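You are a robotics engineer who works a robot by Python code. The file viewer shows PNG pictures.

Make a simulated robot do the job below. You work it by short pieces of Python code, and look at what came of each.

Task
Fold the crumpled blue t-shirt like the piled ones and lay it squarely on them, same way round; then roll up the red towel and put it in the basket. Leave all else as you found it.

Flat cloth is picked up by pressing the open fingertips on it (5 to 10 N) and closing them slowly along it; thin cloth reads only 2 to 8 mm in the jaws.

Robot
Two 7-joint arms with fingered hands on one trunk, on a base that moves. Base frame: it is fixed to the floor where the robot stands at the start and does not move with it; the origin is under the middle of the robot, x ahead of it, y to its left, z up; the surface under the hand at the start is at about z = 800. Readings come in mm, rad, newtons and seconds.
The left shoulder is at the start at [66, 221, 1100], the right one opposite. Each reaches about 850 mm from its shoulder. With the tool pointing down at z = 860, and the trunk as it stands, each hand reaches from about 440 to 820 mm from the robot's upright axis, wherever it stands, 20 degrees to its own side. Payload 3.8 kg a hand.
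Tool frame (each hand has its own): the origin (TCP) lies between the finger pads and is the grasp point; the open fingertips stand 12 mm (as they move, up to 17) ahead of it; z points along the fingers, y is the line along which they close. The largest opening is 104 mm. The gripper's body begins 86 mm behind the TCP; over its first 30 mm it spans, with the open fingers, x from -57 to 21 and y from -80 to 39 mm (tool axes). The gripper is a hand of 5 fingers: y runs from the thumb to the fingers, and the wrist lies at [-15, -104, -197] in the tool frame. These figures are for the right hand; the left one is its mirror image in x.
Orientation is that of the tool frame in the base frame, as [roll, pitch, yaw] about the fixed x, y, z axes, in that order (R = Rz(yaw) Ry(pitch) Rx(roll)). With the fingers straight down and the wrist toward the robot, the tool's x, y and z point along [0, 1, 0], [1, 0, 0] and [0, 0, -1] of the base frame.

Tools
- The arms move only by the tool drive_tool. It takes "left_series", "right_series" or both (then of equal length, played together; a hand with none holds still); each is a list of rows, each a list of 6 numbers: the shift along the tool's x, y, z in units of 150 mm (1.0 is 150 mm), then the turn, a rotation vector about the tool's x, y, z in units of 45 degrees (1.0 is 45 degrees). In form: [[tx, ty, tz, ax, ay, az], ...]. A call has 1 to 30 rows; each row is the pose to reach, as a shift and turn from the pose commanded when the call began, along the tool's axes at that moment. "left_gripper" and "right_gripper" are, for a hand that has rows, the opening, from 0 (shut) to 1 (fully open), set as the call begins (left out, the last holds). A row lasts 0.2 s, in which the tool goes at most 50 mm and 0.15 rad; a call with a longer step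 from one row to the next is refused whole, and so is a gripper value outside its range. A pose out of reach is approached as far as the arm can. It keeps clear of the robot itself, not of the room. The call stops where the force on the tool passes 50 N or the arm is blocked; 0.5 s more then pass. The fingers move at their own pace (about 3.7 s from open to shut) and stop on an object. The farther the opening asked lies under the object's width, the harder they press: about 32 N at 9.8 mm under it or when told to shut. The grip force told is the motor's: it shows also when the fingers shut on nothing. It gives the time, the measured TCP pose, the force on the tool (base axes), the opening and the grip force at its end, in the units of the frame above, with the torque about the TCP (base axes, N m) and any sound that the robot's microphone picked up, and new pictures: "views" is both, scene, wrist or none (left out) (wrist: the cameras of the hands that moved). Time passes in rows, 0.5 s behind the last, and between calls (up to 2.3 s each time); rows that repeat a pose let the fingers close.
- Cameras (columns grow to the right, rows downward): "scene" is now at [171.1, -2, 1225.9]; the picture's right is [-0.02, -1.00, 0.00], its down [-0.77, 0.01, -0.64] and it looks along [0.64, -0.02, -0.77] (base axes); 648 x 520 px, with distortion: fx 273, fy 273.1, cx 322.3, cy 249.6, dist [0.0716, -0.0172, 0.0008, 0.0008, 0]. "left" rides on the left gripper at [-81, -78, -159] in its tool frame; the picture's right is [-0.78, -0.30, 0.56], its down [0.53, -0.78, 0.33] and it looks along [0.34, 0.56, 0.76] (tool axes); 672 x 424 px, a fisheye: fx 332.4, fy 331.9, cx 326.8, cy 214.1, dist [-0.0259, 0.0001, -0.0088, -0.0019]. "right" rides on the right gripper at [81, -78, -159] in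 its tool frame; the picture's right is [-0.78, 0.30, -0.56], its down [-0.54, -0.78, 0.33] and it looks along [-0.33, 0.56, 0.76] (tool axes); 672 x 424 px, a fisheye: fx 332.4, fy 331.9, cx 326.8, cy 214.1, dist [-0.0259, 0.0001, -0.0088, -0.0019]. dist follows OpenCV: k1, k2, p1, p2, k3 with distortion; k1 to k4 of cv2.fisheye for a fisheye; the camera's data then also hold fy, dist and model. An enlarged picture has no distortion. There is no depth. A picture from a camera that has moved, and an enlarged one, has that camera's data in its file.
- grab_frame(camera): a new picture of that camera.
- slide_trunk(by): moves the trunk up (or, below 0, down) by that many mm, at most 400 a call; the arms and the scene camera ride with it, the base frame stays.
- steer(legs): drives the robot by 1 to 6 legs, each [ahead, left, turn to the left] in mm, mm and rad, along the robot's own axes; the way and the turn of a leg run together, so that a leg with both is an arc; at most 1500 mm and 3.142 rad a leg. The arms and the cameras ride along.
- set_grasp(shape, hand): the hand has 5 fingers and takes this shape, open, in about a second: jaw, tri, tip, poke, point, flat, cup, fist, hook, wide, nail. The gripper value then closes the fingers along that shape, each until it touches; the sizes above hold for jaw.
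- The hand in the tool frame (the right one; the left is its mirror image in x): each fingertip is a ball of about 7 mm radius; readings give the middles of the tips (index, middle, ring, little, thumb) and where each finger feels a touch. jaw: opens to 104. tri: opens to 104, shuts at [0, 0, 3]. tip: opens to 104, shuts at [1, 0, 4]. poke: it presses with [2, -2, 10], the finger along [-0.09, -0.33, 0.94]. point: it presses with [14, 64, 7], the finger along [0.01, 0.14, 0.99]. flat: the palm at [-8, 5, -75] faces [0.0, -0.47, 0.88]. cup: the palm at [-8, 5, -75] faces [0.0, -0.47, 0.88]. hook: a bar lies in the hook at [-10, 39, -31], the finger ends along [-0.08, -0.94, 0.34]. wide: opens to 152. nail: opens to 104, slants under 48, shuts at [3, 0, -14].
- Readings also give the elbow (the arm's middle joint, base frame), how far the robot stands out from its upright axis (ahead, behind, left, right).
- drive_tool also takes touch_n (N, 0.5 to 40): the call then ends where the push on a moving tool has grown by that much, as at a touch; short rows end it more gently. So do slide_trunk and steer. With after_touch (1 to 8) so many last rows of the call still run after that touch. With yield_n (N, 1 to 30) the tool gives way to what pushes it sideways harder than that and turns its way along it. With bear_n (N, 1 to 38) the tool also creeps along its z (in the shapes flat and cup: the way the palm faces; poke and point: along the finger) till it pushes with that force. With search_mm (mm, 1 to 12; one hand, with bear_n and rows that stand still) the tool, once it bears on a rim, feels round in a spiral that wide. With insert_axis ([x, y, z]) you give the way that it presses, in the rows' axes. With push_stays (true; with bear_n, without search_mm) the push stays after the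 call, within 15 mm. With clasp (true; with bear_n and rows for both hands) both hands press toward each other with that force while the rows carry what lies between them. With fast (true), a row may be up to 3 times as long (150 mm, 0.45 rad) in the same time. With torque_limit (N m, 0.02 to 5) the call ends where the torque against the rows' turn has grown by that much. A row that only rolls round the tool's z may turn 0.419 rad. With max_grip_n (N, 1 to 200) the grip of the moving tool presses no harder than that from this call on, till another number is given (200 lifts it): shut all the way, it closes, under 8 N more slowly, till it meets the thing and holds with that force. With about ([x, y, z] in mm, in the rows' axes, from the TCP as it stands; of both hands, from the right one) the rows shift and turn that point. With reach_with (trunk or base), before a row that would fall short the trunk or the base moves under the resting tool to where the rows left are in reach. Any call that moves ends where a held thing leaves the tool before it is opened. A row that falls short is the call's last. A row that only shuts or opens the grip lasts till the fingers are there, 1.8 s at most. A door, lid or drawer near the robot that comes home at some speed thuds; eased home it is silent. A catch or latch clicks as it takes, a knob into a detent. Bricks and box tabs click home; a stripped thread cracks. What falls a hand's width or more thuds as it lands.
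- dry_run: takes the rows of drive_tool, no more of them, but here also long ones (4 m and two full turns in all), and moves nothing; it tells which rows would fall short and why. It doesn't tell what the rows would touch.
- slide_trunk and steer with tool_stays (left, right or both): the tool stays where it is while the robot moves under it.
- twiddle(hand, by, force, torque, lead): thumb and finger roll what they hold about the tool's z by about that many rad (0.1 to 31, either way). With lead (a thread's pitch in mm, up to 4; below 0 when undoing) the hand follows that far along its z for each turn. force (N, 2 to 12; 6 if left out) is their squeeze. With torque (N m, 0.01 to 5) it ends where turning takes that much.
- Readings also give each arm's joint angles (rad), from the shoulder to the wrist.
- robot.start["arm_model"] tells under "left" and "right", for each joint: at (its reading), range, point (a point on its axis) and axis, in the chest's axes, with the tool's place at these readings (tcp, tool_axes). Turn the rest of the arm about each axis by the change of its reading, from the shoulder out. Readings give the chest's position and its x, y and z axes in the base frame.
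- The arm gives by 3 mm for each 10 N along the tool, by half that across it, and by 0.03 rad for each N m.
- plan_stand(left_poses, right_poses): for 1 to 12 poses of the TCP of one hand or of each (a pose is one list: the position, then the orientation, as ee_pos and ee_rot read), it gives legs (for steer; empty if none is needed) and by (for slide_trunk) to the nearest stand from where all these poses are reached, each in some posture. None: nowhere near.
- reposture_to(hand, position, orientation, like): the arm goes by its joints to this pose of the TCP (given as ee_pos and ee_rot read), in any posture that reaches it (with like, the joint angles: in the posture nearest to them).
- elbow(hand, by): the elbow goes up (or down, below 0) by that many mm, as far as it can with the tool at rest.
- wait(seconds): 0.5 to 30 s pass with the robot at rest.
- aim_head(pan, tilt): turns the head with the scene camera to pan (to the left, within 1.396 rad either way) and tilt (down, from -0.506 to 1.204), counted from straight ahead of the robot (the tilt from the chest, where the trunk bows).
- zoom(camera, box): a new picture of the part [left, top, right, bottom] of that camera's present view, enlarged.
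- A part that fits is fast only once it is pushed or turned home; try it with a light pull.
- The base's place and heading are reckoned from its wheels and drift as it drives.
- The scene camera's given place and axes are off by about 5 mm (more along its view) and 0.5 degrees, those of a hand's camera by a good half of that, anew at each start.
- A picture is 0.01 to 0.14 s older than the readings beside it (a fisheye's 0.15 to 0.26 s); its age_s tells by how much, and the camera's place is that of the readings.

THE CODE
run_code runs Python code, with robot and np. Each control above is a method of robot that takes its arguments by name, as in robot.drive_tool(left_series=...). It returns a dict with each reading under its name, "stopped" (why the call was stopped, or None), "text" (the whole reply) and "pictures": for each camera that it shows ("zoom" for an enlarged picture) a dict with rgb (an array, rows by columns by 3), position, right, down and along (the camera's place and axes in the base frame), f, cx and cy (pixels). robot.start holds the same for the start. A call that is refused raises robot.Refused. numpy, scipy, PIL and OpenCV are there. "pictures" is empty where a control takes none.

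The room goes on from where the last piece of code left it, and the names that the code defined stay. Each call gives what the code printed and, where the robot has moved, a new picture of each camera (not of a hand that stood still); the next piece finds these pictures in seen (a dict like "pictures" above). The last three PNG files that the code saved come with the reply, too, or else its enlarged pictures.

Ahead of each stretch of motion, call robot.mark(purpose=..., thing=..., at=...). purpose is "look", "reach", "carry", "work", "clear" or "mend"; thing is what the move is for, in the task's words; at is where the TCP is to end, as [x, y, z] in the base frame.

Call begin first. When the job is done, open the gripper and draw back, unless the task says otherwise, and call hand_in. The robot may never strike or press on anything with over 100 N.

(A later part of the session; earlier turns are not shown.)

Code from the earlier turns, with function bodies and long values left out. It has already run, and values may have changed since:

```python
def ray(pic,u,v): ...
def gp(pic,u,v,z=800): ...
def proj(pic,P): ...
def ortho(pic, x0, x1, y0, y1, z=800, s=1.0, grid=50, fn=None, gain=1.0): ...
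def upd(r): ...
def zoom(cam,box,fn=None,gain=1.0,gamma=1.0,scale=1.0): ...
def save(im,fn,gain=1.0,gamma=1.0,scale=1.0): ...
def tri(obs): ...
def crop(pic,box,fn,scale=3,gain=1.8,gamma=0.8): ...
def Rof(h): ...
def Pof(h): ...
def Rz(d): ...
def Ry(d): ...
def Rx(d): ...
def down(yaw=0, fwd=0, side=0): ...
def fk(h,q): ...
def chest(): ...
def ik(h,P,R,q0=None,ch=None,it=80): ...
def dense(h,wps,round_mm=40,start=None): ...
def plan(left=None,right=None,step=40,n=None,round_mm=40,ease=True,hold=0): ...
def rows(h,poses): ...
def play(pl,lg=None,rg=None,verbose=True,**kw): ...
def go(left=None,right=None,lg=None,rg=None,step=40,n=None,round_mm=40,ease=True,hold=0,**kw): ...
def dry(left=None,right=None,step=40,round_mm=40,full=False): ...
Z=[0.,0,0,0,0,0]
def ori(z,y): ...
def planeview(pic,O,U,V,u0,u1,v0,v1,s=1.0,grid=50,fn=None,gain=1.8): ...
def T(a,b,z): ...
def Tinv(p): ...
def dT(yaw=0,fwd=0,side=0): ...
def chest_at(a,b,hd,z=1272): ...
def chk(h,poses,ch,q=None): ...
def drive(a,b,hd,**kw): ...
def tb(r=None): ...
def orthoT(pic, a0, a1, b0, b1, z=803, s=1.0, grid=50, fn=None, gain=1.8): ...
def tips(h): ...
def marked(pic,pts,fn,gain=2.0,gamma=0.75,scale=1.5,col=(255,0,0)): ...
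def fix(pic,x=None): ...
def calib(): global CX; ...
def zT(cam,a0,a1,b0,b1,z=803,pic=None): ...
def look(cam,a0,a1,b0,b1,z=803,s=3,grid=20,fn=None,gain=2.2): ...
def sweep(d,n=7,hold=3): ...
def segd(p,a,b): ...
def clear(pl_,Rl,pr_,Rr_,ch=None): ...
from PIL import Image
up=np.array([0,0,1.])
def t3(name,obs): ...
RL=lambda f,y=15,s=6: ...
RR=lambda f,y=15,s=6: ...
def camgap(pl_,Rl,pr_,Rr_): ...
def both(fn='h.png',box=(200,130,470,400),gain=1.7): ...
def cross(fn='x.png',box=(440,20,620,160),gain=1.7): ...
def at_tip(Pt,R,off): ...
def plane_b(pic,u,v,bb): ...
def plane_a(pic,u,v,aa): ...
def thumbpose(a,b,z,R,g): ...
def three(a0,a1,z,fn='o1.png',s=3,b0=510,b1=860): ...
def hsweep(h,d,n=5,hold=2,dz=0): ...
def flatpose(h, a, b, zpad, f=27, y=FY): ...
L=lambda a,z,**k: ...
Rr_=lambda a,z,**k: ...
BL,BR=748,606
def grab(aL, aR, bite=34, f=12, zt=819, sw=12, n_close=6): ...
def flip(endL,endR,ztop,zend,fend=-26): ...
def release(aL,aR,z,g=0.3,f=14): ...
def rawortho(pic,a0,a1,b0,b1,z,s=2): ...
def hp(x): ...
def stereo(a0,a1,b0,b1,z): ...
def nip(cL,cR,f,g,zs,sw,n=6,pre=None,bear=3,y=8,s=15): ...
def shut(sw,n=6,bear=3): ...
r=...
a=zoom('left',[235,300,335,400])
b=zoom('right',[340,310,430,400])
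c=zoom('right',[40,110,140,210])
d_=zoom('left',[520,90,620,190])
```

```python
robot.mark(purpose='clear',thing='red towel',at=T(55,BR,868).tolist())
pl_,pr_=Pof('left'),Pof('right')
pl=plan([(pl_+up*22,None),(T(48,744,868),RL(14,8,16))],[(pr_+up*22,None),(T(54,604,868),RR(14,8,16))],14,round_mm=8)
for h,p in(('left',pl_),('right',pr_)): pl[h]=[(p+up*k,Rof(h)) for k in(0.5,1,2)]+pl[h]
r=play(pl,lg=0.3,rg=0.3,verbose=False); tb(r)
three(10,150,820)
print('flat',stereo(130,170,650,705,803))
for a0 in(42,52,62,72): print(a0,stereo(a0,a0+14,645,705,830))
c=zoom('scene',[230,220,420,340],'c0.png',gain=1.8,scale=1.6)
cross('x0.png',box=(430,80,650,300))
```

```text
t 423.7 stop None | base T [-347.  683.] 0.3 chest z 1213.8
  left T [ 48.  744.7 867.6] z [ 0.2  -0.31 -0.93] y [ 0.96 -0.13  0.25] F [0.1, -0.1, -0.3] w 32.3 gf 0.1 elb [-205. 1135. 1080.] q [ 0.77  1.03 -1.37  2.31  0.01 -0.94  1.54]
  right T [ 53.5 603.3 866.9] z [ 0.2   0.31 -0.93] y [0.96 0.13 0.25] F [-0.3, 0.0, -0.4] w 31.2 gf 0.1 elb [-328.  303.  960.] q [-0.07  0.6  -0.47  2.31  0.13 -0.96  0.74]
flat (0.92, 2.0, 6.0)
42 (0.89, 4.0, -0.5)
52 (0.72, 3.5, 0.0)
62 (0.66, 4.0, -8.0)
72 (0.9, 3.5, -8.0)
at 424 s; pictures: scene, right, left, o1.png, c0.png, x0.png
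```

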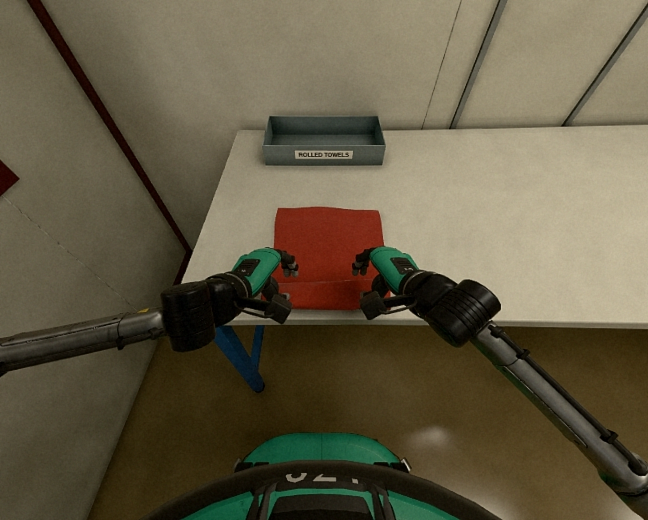

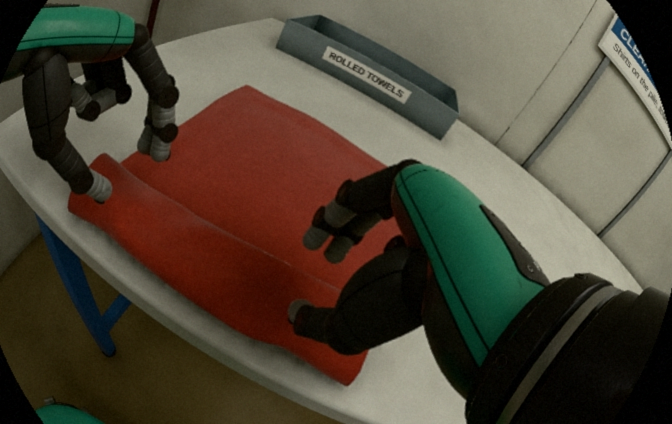

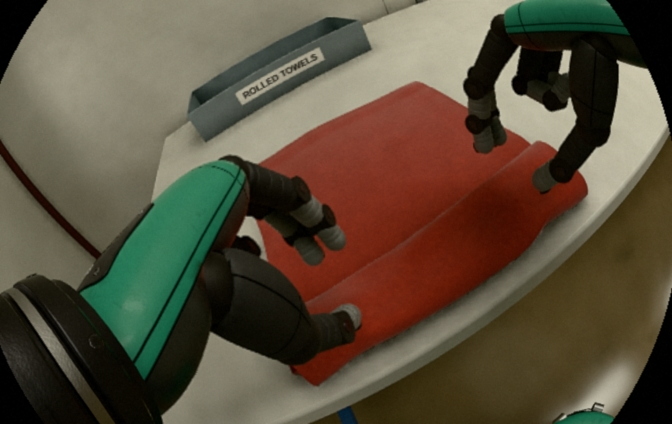

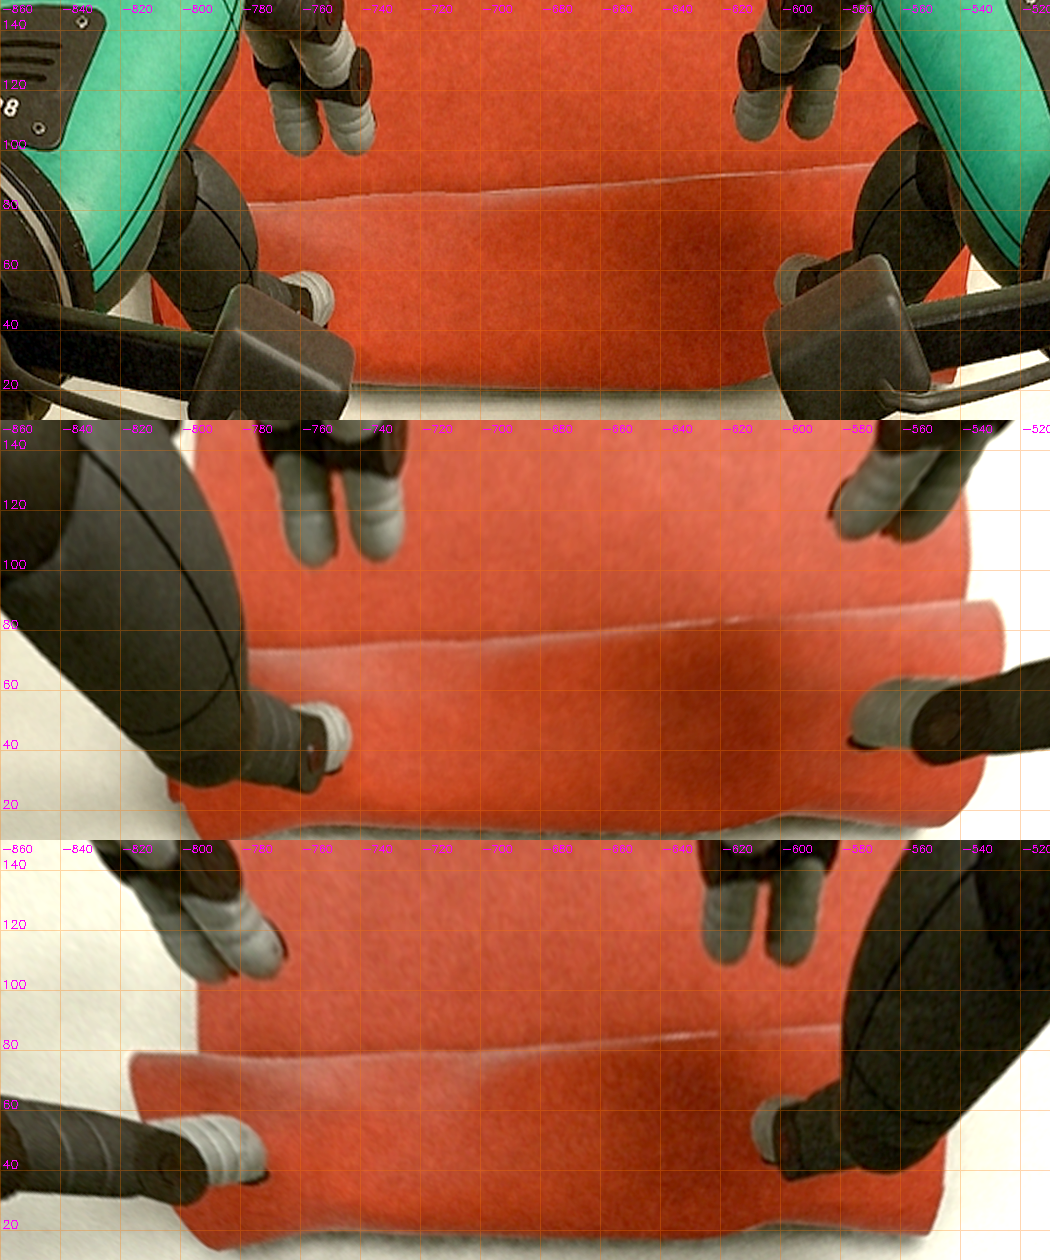

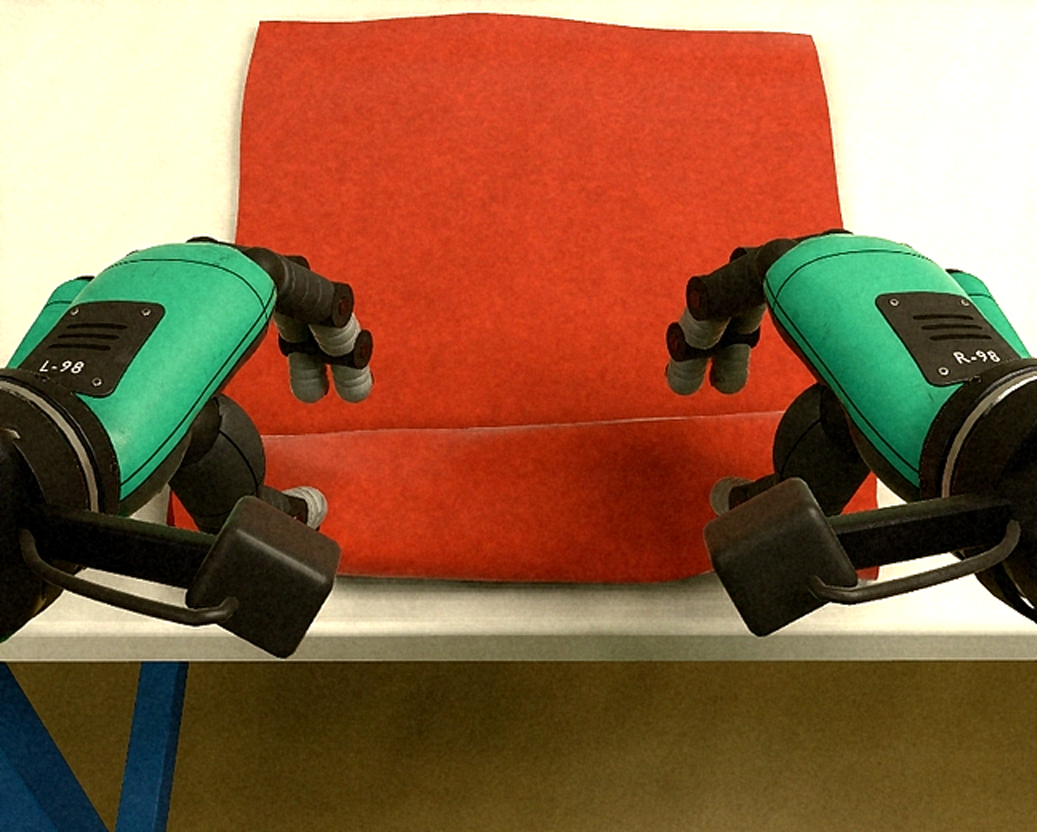

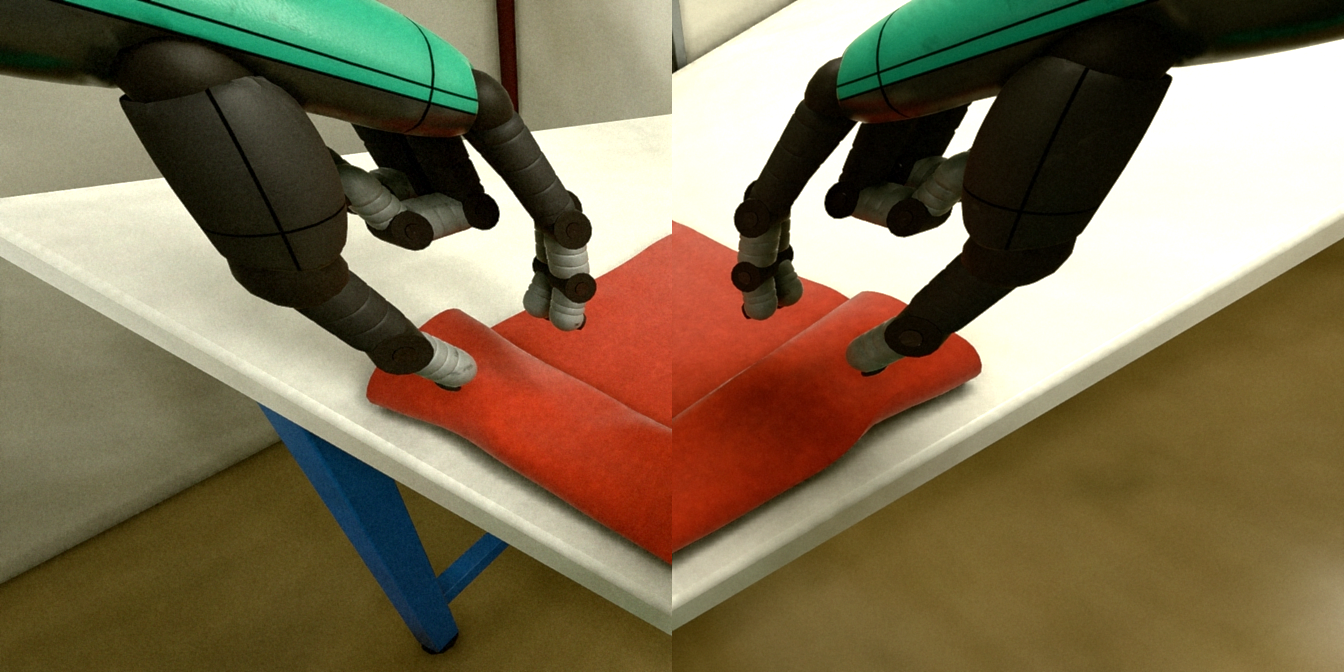

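```python
BL,BR=741,602
Rl,Rr=RL(-2,5,17),RR(-2,5,17)
wl=[(T(205,BL,856),Rl),(T(222,BL,838),Rl),(T(222,BL,821),Rl)]; wr=[(T(210,BR,856),Rr),(T(228,BR,838),Rr),(T(228,BR,821),Rr)]
d=dry(wl+[(T(332,BL,817),Rl)],wr+[(T(338,BR,817),Rr)],40)
if 'every row is in reach' in d['text']:
    robot.mark(purpose='mend',thing='red towel',at=T(338,BR,817).tolist())
    r=go(left=wl,right=wr,step=30,round_mm=10,verbose=False)
    r=robot.drive_tool(left_series=[Z]*5,right_series=[Z]*5,bear_n=4); upd(r); tb(r)
    for h in('left','right'): print(h,[Tinv(t).round(1) for t in tips(h)[[0,1,4]]],r.get(h+'_touch'))
    zl,zr=Pof('left')[2],Pof('right')[2]
    r=go(left=[(T(332,BL,zl-0.7),Rl)],right=[(T(338,BR,zr-0.7),Rr)],step=14,bear_n=4,verbose=False); tb(r)
p,o=look('scene',0,500,510,860,z=808,s=2.0,grid=20,gain=1.6,fn='o2.png')
```

```text
dry 10 rows: every row is in reach
left fingertips at the last pose, as now bent (base frame): [[595.0, 347.0, 815.0], [596.0, 363.0, 810.0], [569.0, 398.0, 864.0], [568.0, 411.0, 866.0], [549.0, 357.0, 815.0]]
right fingertips at the last pose, as now bent (base frame): [[608.0, 232.0, 815.0], [610.0, 215.0, 810.0], [587.0, 179.0, 864.0], [587.0, 166.0, 866.0], [563.0, 217.0, 815.0]]
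t 427.3 stop None | base T [-347.  683.] 0.3 chest z 1213.8
  left T [221.8 738.2 814.9] z [-0.05 -0.29 -0.96] y [ 1.   -0.09 -0.03] F [0.6, -0.3, 3.3] w 32.3 gf 0.0 elb [-100. 1042. 1078.] q [ 1.09  0.61 -1.39  1.46  0.79 -0.77  1.04]
  right T [228.  603.5 815.7] z [-0.06  0.29 -0.96] y [ 1.    0.09 -0.03] F [0.8, -0.9, 3.8] w 30.8 gf 0.0 elb [-161.  384.  973.] q [ 0.57  0.3  -0.54  1.45  0.49 -1.07  0.5 ]
left [array([244. , 726.4, 813.2]), array([244. , 742.1, 808.8]), array([197.6, 739.6, 813.1])] None
right [array([249.7, 614.9, 813.7]), array([250. , 598.2, 808.8]), array([204.3, 602.9, 813.2])] None
t 429.8 stop None | base T [-347.  683.] 0.3 chest z 1213.8
  left T [331.2 740.2 815.3] z [-0.06 -0.28 -0.96] y [ 1.   -0.09 -0.03] F [-1.6, 0.2, 6.4] w 32.3 gf 0.1 elb [ -55.  936. 1090.] q [ 1.2   0.22 -1.3   0.7   1.18 -0.67  0.46]
  right T [337.2 603.4 816.3] z [-0.06  0.29 -0.96] y [ 1.    0.09 -0.03] F [-1.7, -0.8, 5.7] w 30.4 gf 0.0 elb [ -71.  452. 1051.] q [ 0.99  0.07 -0.52  0.67  0.62 -0.85  0.21]
at 430 s; pictures: scene, right, left, o2.png
```

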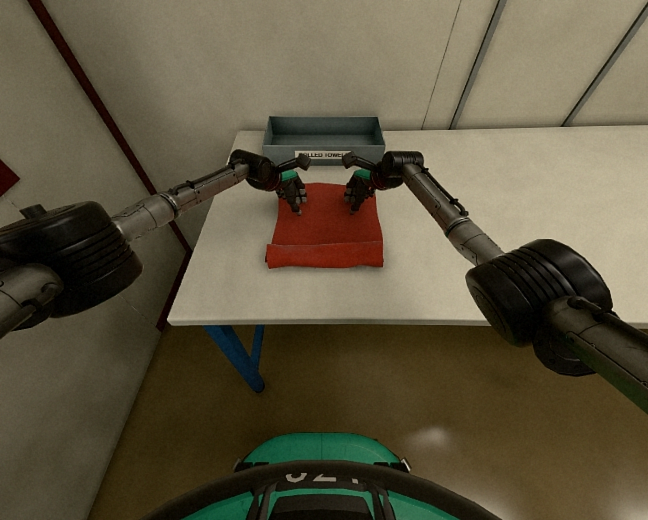

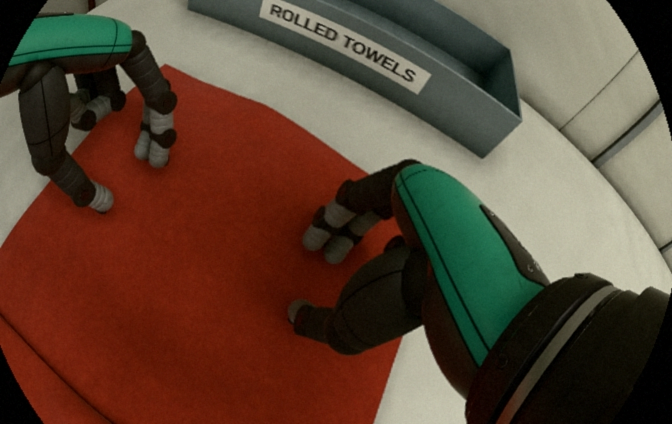

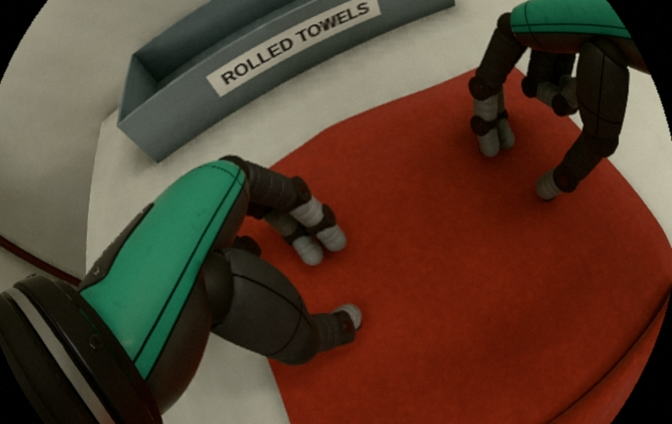

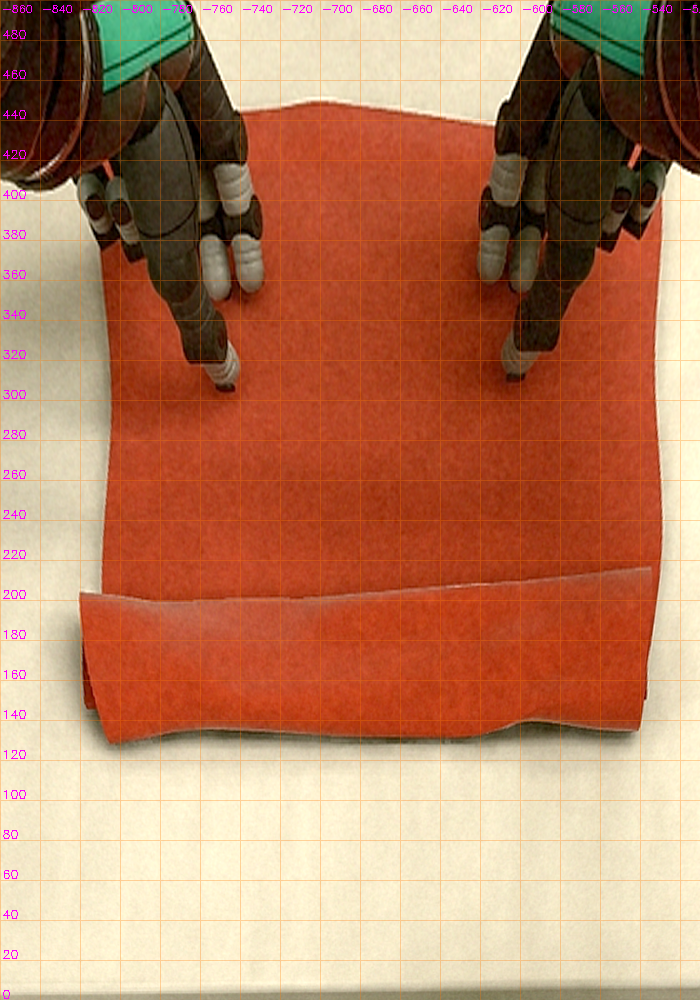

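```python
BL,BR=745,607
robot.mark(purpose='mend',thing='red towel',at=T(193,BR,820).tolist())
Rl,Rr=RL(-3,5,18),RR(-3,5,18)
pl_,pr_=Pof('left'),Pof('right')
r=go(left=[(pl_+up*25,None),(T(190,BL,850),Rl),(T(179,BL,838),Rl)],right=[(pr_+up*25,None),(T(204,BR,850),Rr),(T(193,BR,838),Rr)],lg=0.22,rg=0.22,step=30,round_mm=10,verbose=False); tb(r)
three(110,240,812)
```

```text
t 432.1 stop None | base T [-347.  683.] 0.3 chest z 1213.5
  left T [179.6 744.9 835.1] z [-0.08 -0.3  -0.95] y [ 1.   -0.08 -0.05] F [0.1, 0.1, -0.1] w 22.4 gf 0.1 elb [-121. 1072. 1081.] q [ 1.04  0.73 -1.35  1.69  0.75 -0.86  1.13]
  right T [194.2 606.6 834.8] z [-0.08  0.3  -0.95] y [ 0.99  0.08 -0.06] F [0.1, -0.3, -0.3] w 22.8 gf 0.0 elb [-180.  373.  965.] q [ 0.49  0.34 -0.51  1.64  0.48 -1.18  0.56]
at 432 s; pictures: scene, right, left, o1.png
```

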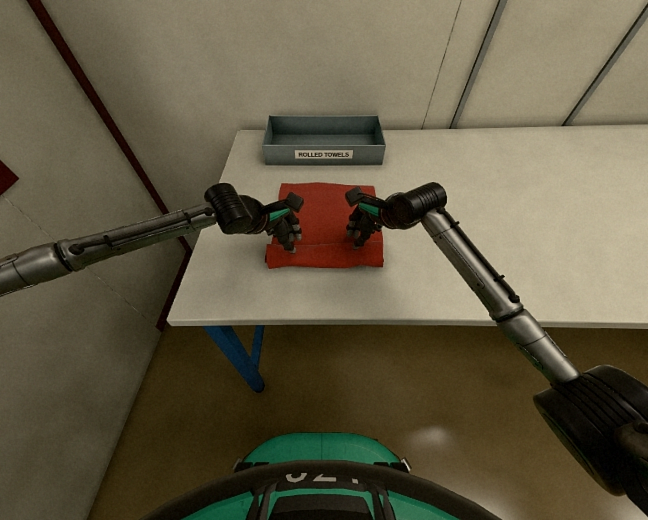

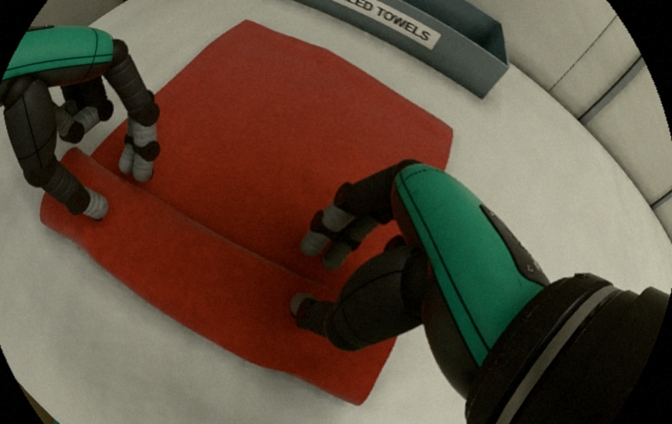

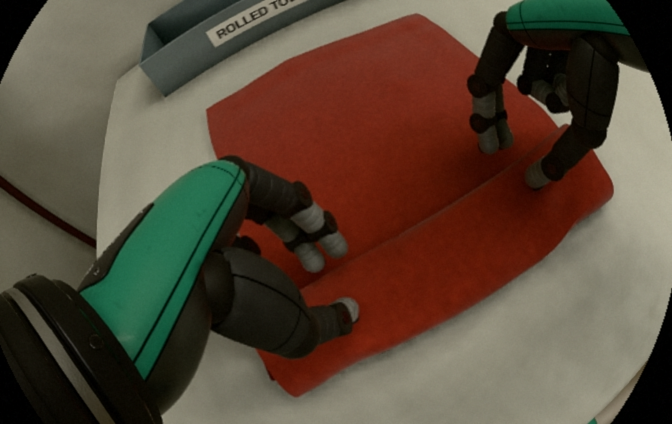

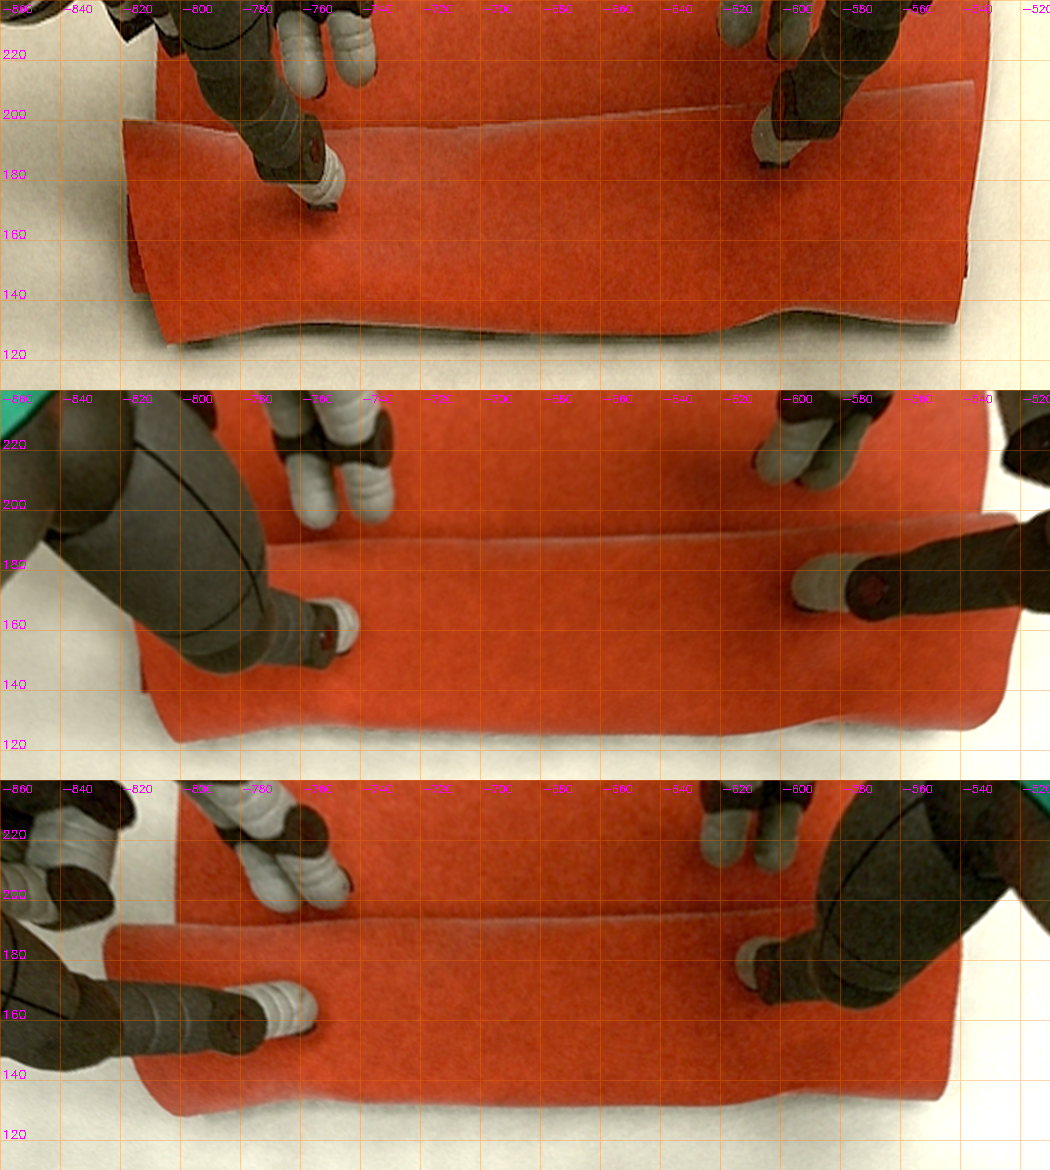

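```python
p=robot.grab_frame(camera='scene')['pictures']['scene']; Image.fromarray(p['rgb']).resize((1296,1040)).save('s.png')
three(60,300,808)
both('h0.png',(200,130,470,400))
print(Tinv(Pof('left')),Tinv(Pof('right')))
for h in('left','right'): print(h,[Tinv(t).round(1) for t in tips(h)])
```

```text
[179.61782922 744.85230444 835.1       ] [194.24206405 606.63938263 834.8       ]
left [array([198.4, 733.2, 833.4]), array([199. , 751. , 827.7]), array([178.3, 786.4, 880. ]), array([178.3, 799.1, 883.1]), array([158.6, 745.6, 833.4])]
right [array([210.8, 617.5, 833.2]), array([213.2, 600.4, 827.6]), array([193.7, 565.6, 879.5]), array([193.6, 552.7, 882.7]), array([175.4, 606. , 833.3])]
at 432 s; pictures: s.png, h0.png
```

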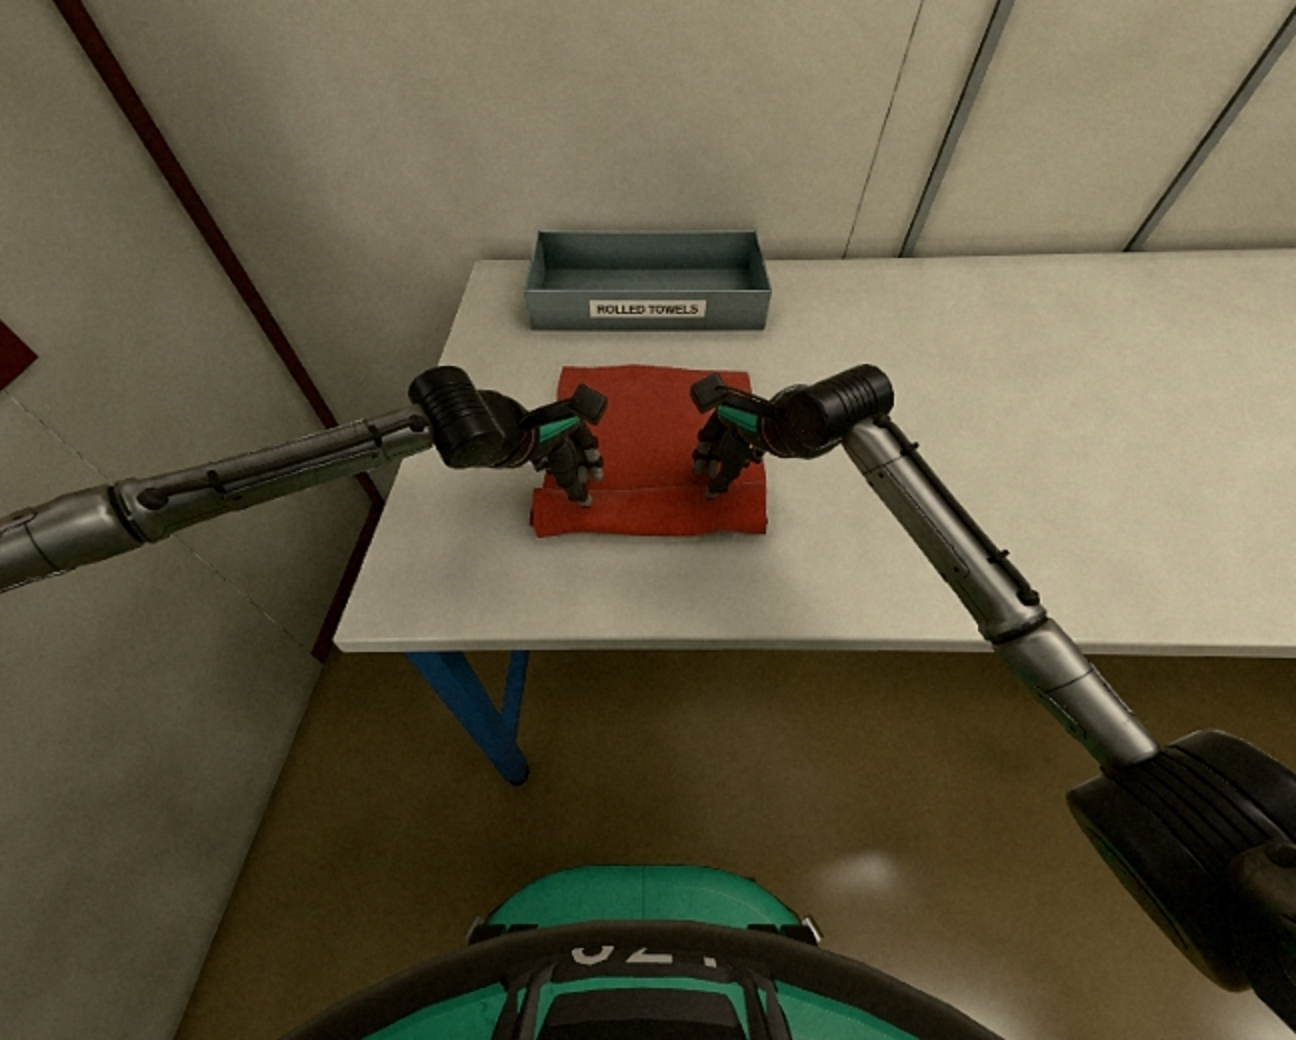

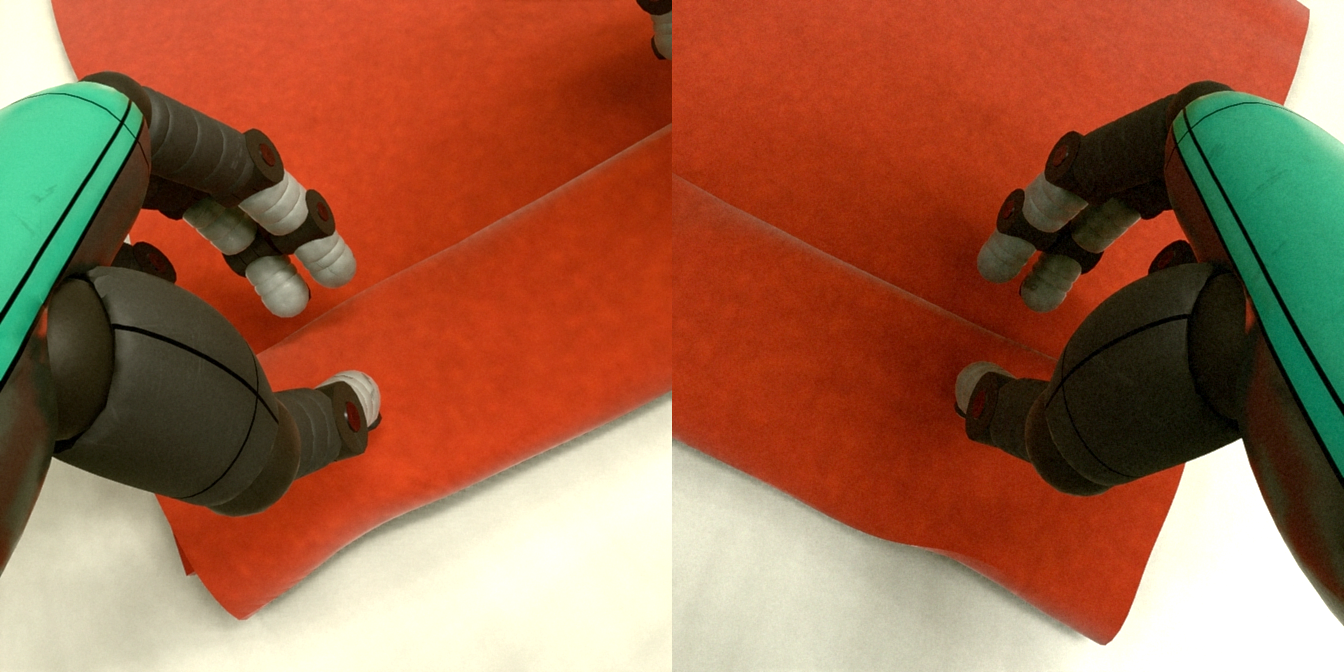

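View o1.png

```text
The path o1.png is not an absolute path, it should start with `/`. Maybe you meant /o1.png?
```

```python
import os; print(os.getcwd())
three(80,260,812,fn='o2.png')
cross('x.png')
```

```text
/workdir/runs/start0
at 432 s; pictures: o2.png, x.png
```

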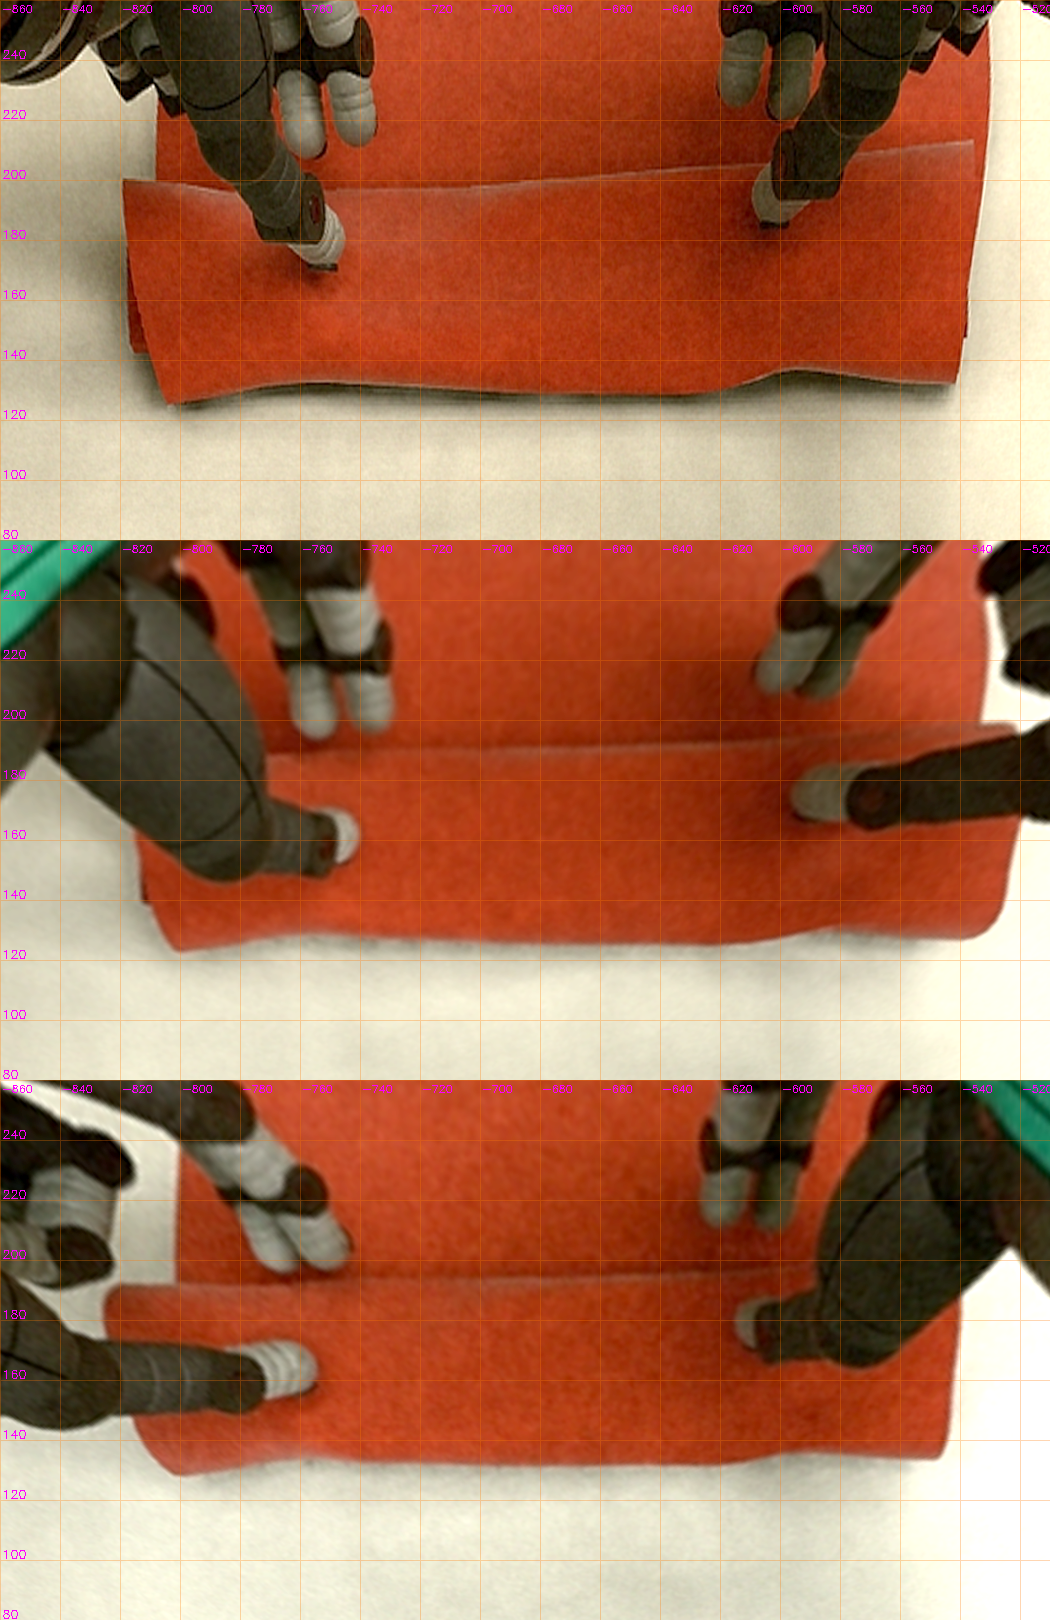

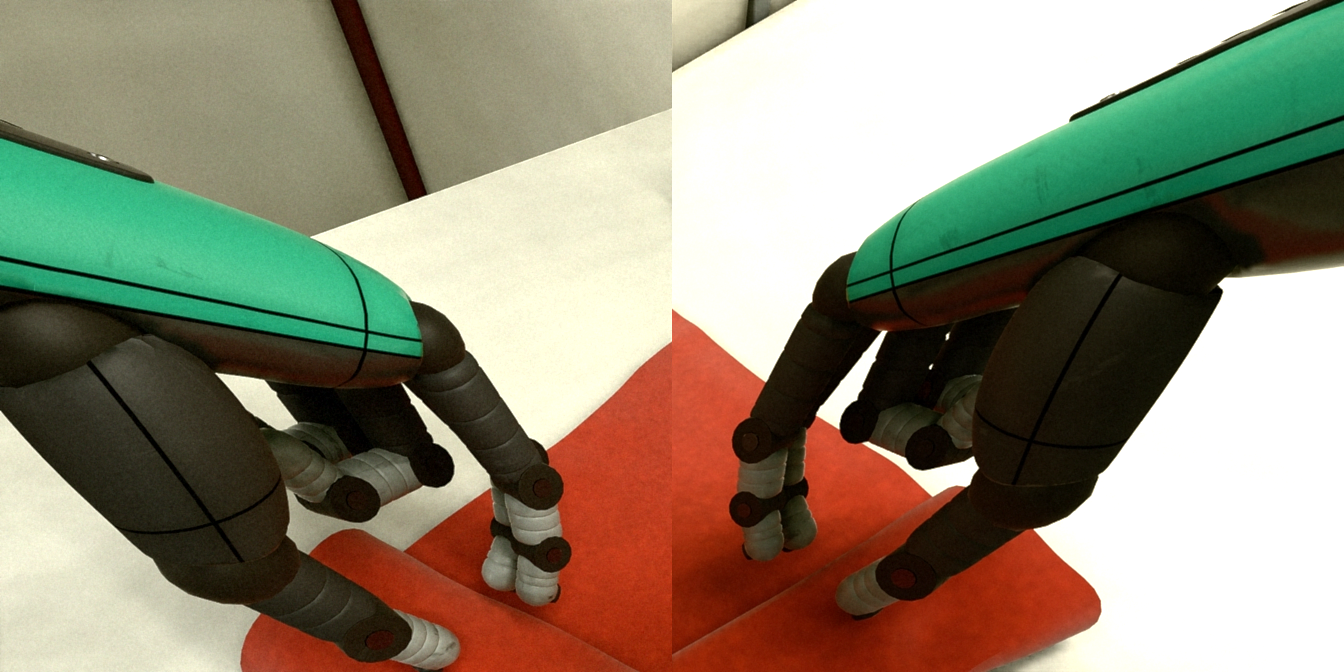

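```python
robot.mark(purpose='reach',thing='red towel',at=T(188,BR,823).tolist())
Rl,Rr=RL(-3,5,18),RR(-3,5,18)
r=go(left=[(T(180,BL,830),Rl),(T(180,BL,823.5),Rl)],right=[(T(189,BR,830),Rr),(T(188,BR,823.5),Rr)],n=3,round_mm=3,verbose=False); tb(r)
r=robot.drive_tool(left_series=[Z]*3,right_series=[Z]*3,bear_n=2); upd(r); tb(r)
for h in('left','right'): print(h,[Tinv(t).round(1) for t in tips(h)[[0,1,4]]])
both('h0.png',(230,170,450,390)); cross('x.png',(480,60,640,180))
```

```text
t 433.1 stop None | base T [-347.  683.] 0.3 chest z 1213.5
  left T [179.6 744.8 822.9] z [-0.08 -0.31 -0.95] y [ 0.99 -0.09 -0.05] F [0.2, 0.3, 0.3] w 22.4 gf 0.1 elb [-122. 1070. 1077.] q [ 1.03  0.72 -1.35  1.66  0.75 -0.82  1.11]
  right T [187.9 606.4 823.4] z [-0.08  0.3  -0.95] y [ 0.99  0.08 -0.06] F [-0.1, -0.4, 0.0] w 22.8 gf 0.1 elb [-187.  372.  961.] q [ 0.47  0.34 -0.52  1.64  0.47 -1.15  0.56]
t 434.0 stop None | base T [-347.  683.] 0.3 chest z 1213.5
  left T [180.  743.7 821.7] z [-0.08 -0.31 -0.95] y [ 0.99 -0.09 -0.05] F [0.1, 0.5, 0.6] w 22.4 gf 0.0 elb [-122. 1070. 1076.] q [ 1.03  0.72 -1.35  1.66  0.75 -0.82  1.11]
  right T [187.5 607.4 822.1] z [-0.08  0.3  -0.95] y [ 0.99  0.08 -0.06] F [-0.4, -0.3, 0.4] w 22.8 gf 0.0 elb [-187.  373.  961.] q [ 0.47  0.34 -0.52  1.64  0.47 -1.15  0.56]
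left [array([198.6, 731.8, 820.1]), array([199.4, 749.6, 814.2]), array([158.9, 744.7, 820. ])]
right [array([204. , 618.3, 820.5]), array([206.4, 601.2, 814.9]), array([168.6, 606.7, 820.6])]
at 434 s; pictures: scene, right, left, h0.png, x.png
```

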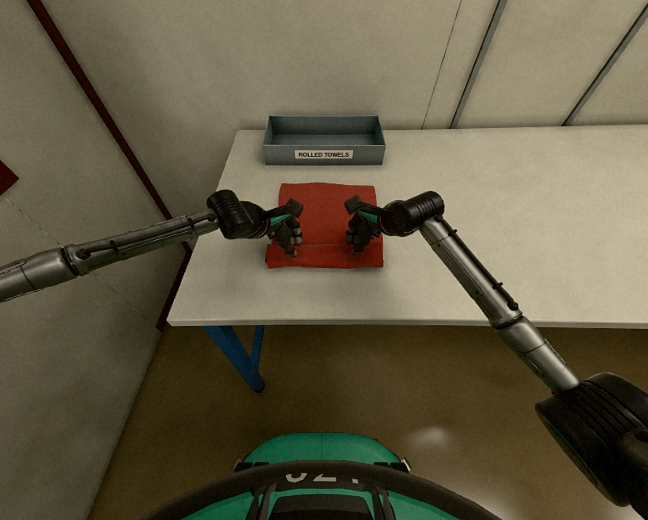

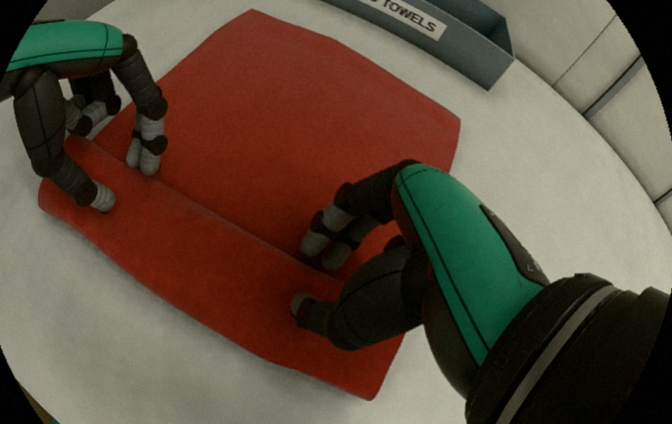

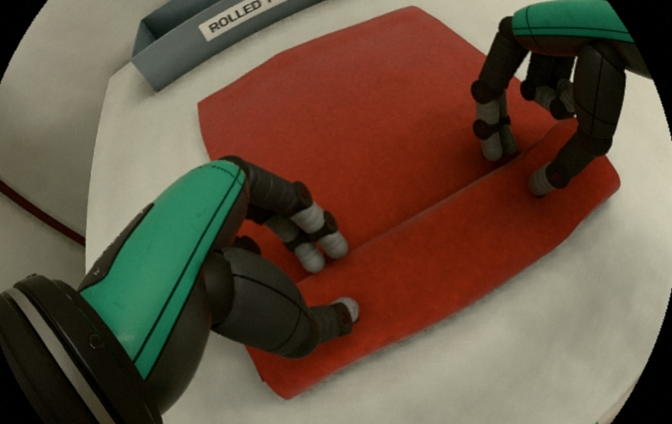

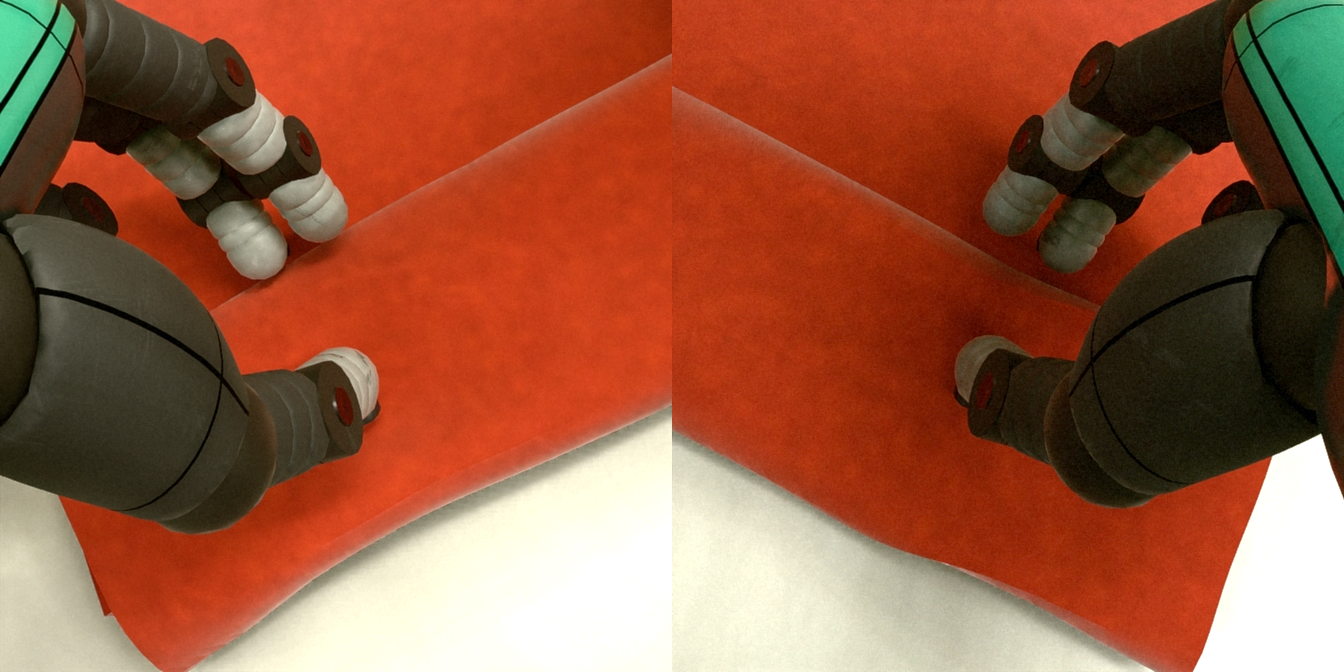

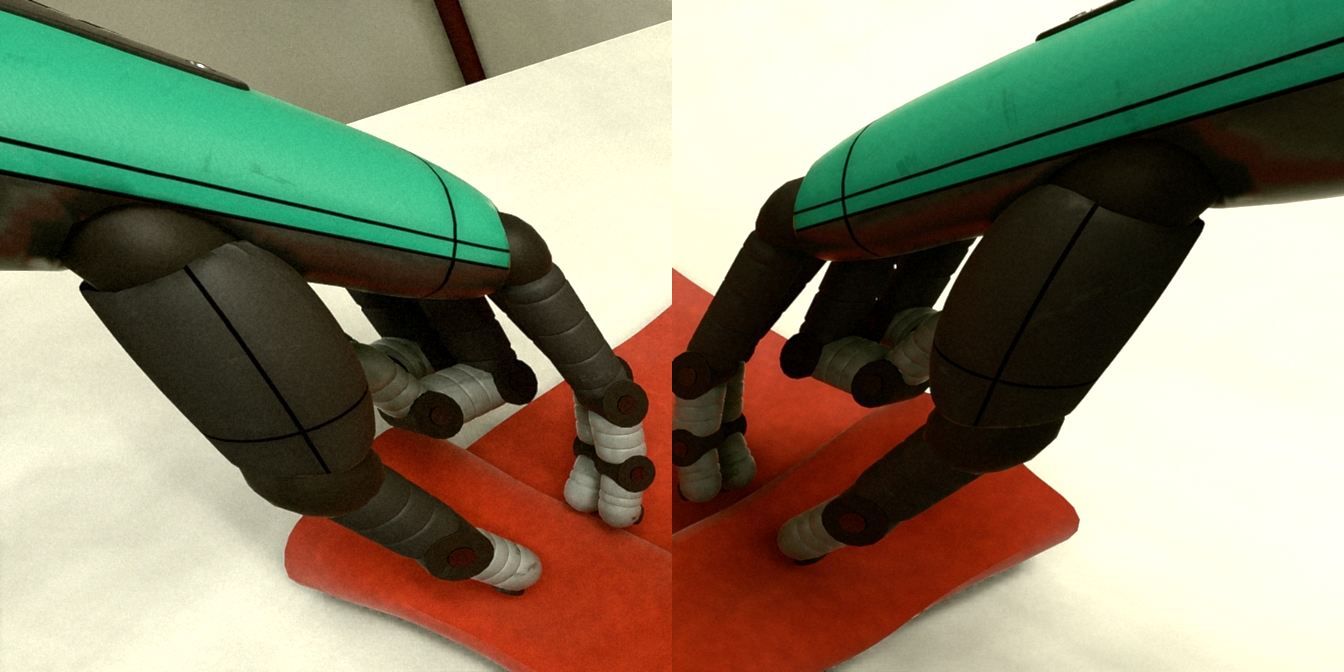

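```python
r=robot.drive_tool(left_series=[Z]*4,right_series=[Z]*4,bear_n=3); upd(r); tb(r)
for h in('left','right'): print(h,[Tinv(t).round(1) for t in tips(h)[[0,1,4]]])
r=shut(2,bear=2)
for h in('left','right'): print(h,[Tinv(t).round(1) for t in tips(h)[[0,1,4]]])
both('h0.png',(230,170,450,390)); cross('x.png',(480,60,640,180))
```

```text
t 435.3 stop None | base T [-347.  683.] 0.3 chest z 1213.5
  left T [179.3 742.9 818.4] z [-0.08 -0.31 -0.95] y [ 0.99 -0.09 -0.05] F [-0.3, 0.2, 1.0] w 22.4 gf 5.6 elb [-122. 1068. 1075.] q [ 1.02  0.71 -1.35  1.65  0.74 -0.82  1.11]
  right T [186.7 608.3 818.8] z [-0.08  0.3  -0.95] y [ 0.99  0.08 -0.06] F [0.1, -0.9, 1.3] w 23.9 gf 0.0 elb [-188.  374.  960.] q [ 0.46  0.34 -0.52  1.63  0.46 -1.14  0.56]
left [array([192.6, 734. , 818.2]), array([194. , 748.8, 813. ]), array([167.8, 743.1, 818.1])]
right [array([203.3, 619.1, 817.2]), array([205.6, 602. , 811.6]), array([167.9, 607.6, 817.3])]
t 438.6 stop None | base T [-347.  683.] 0.3 chest z 1213.4
  left T [181.1 743.4 821.9] z [-0.08 -0.31 -0.95] y [ 0.99 -0.09 -0.05] F [-0.8, -0.5, 2.7] w 0.4 gf 31.9 elb [-121. 1068. 1076.] q [ 1.03  0.71 -1.35  1.65  0.75 -0.82  1.1 ]
  right T [188.6 608.3 819.8] z [-0.08  0.3  -0.95] y [ 0.99  0.08 -0.06] F [-0.5, 0.2, 2.4] w 0.0 gf 32.2 elb [-187.  374.  961.] q [ 0.47  0.34 -0.52  1.62  0.47 -1.14  0.56]
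[[-8.7, 8.5, 4.6], [10.3, 3.9, 1.4], [25.4, -5.6, -65.1], [36.9, -6.6, -70.3], [-4.4, -4.1, 1.1]] [[8.2, 4.9, 5.0], [-9.1, 3.8, 4.9], [-24.3, -3.7, -66.4], [-37.3, -6.6, -72.0], [-0.4, -11.3, 3.2]]
left [array([188.6, 732.9, 819.9]), array([185.6, 752.3, 817.1]), array([176.7, 739.2, 822.5])]
right [array([192.6, 618. , 817.3]), array([192.6, 601.4, 812.1]), array([177.1, 607.9, 817.3])]
at 439 s; pictures: scene, right, left, h0.png, x.png
```

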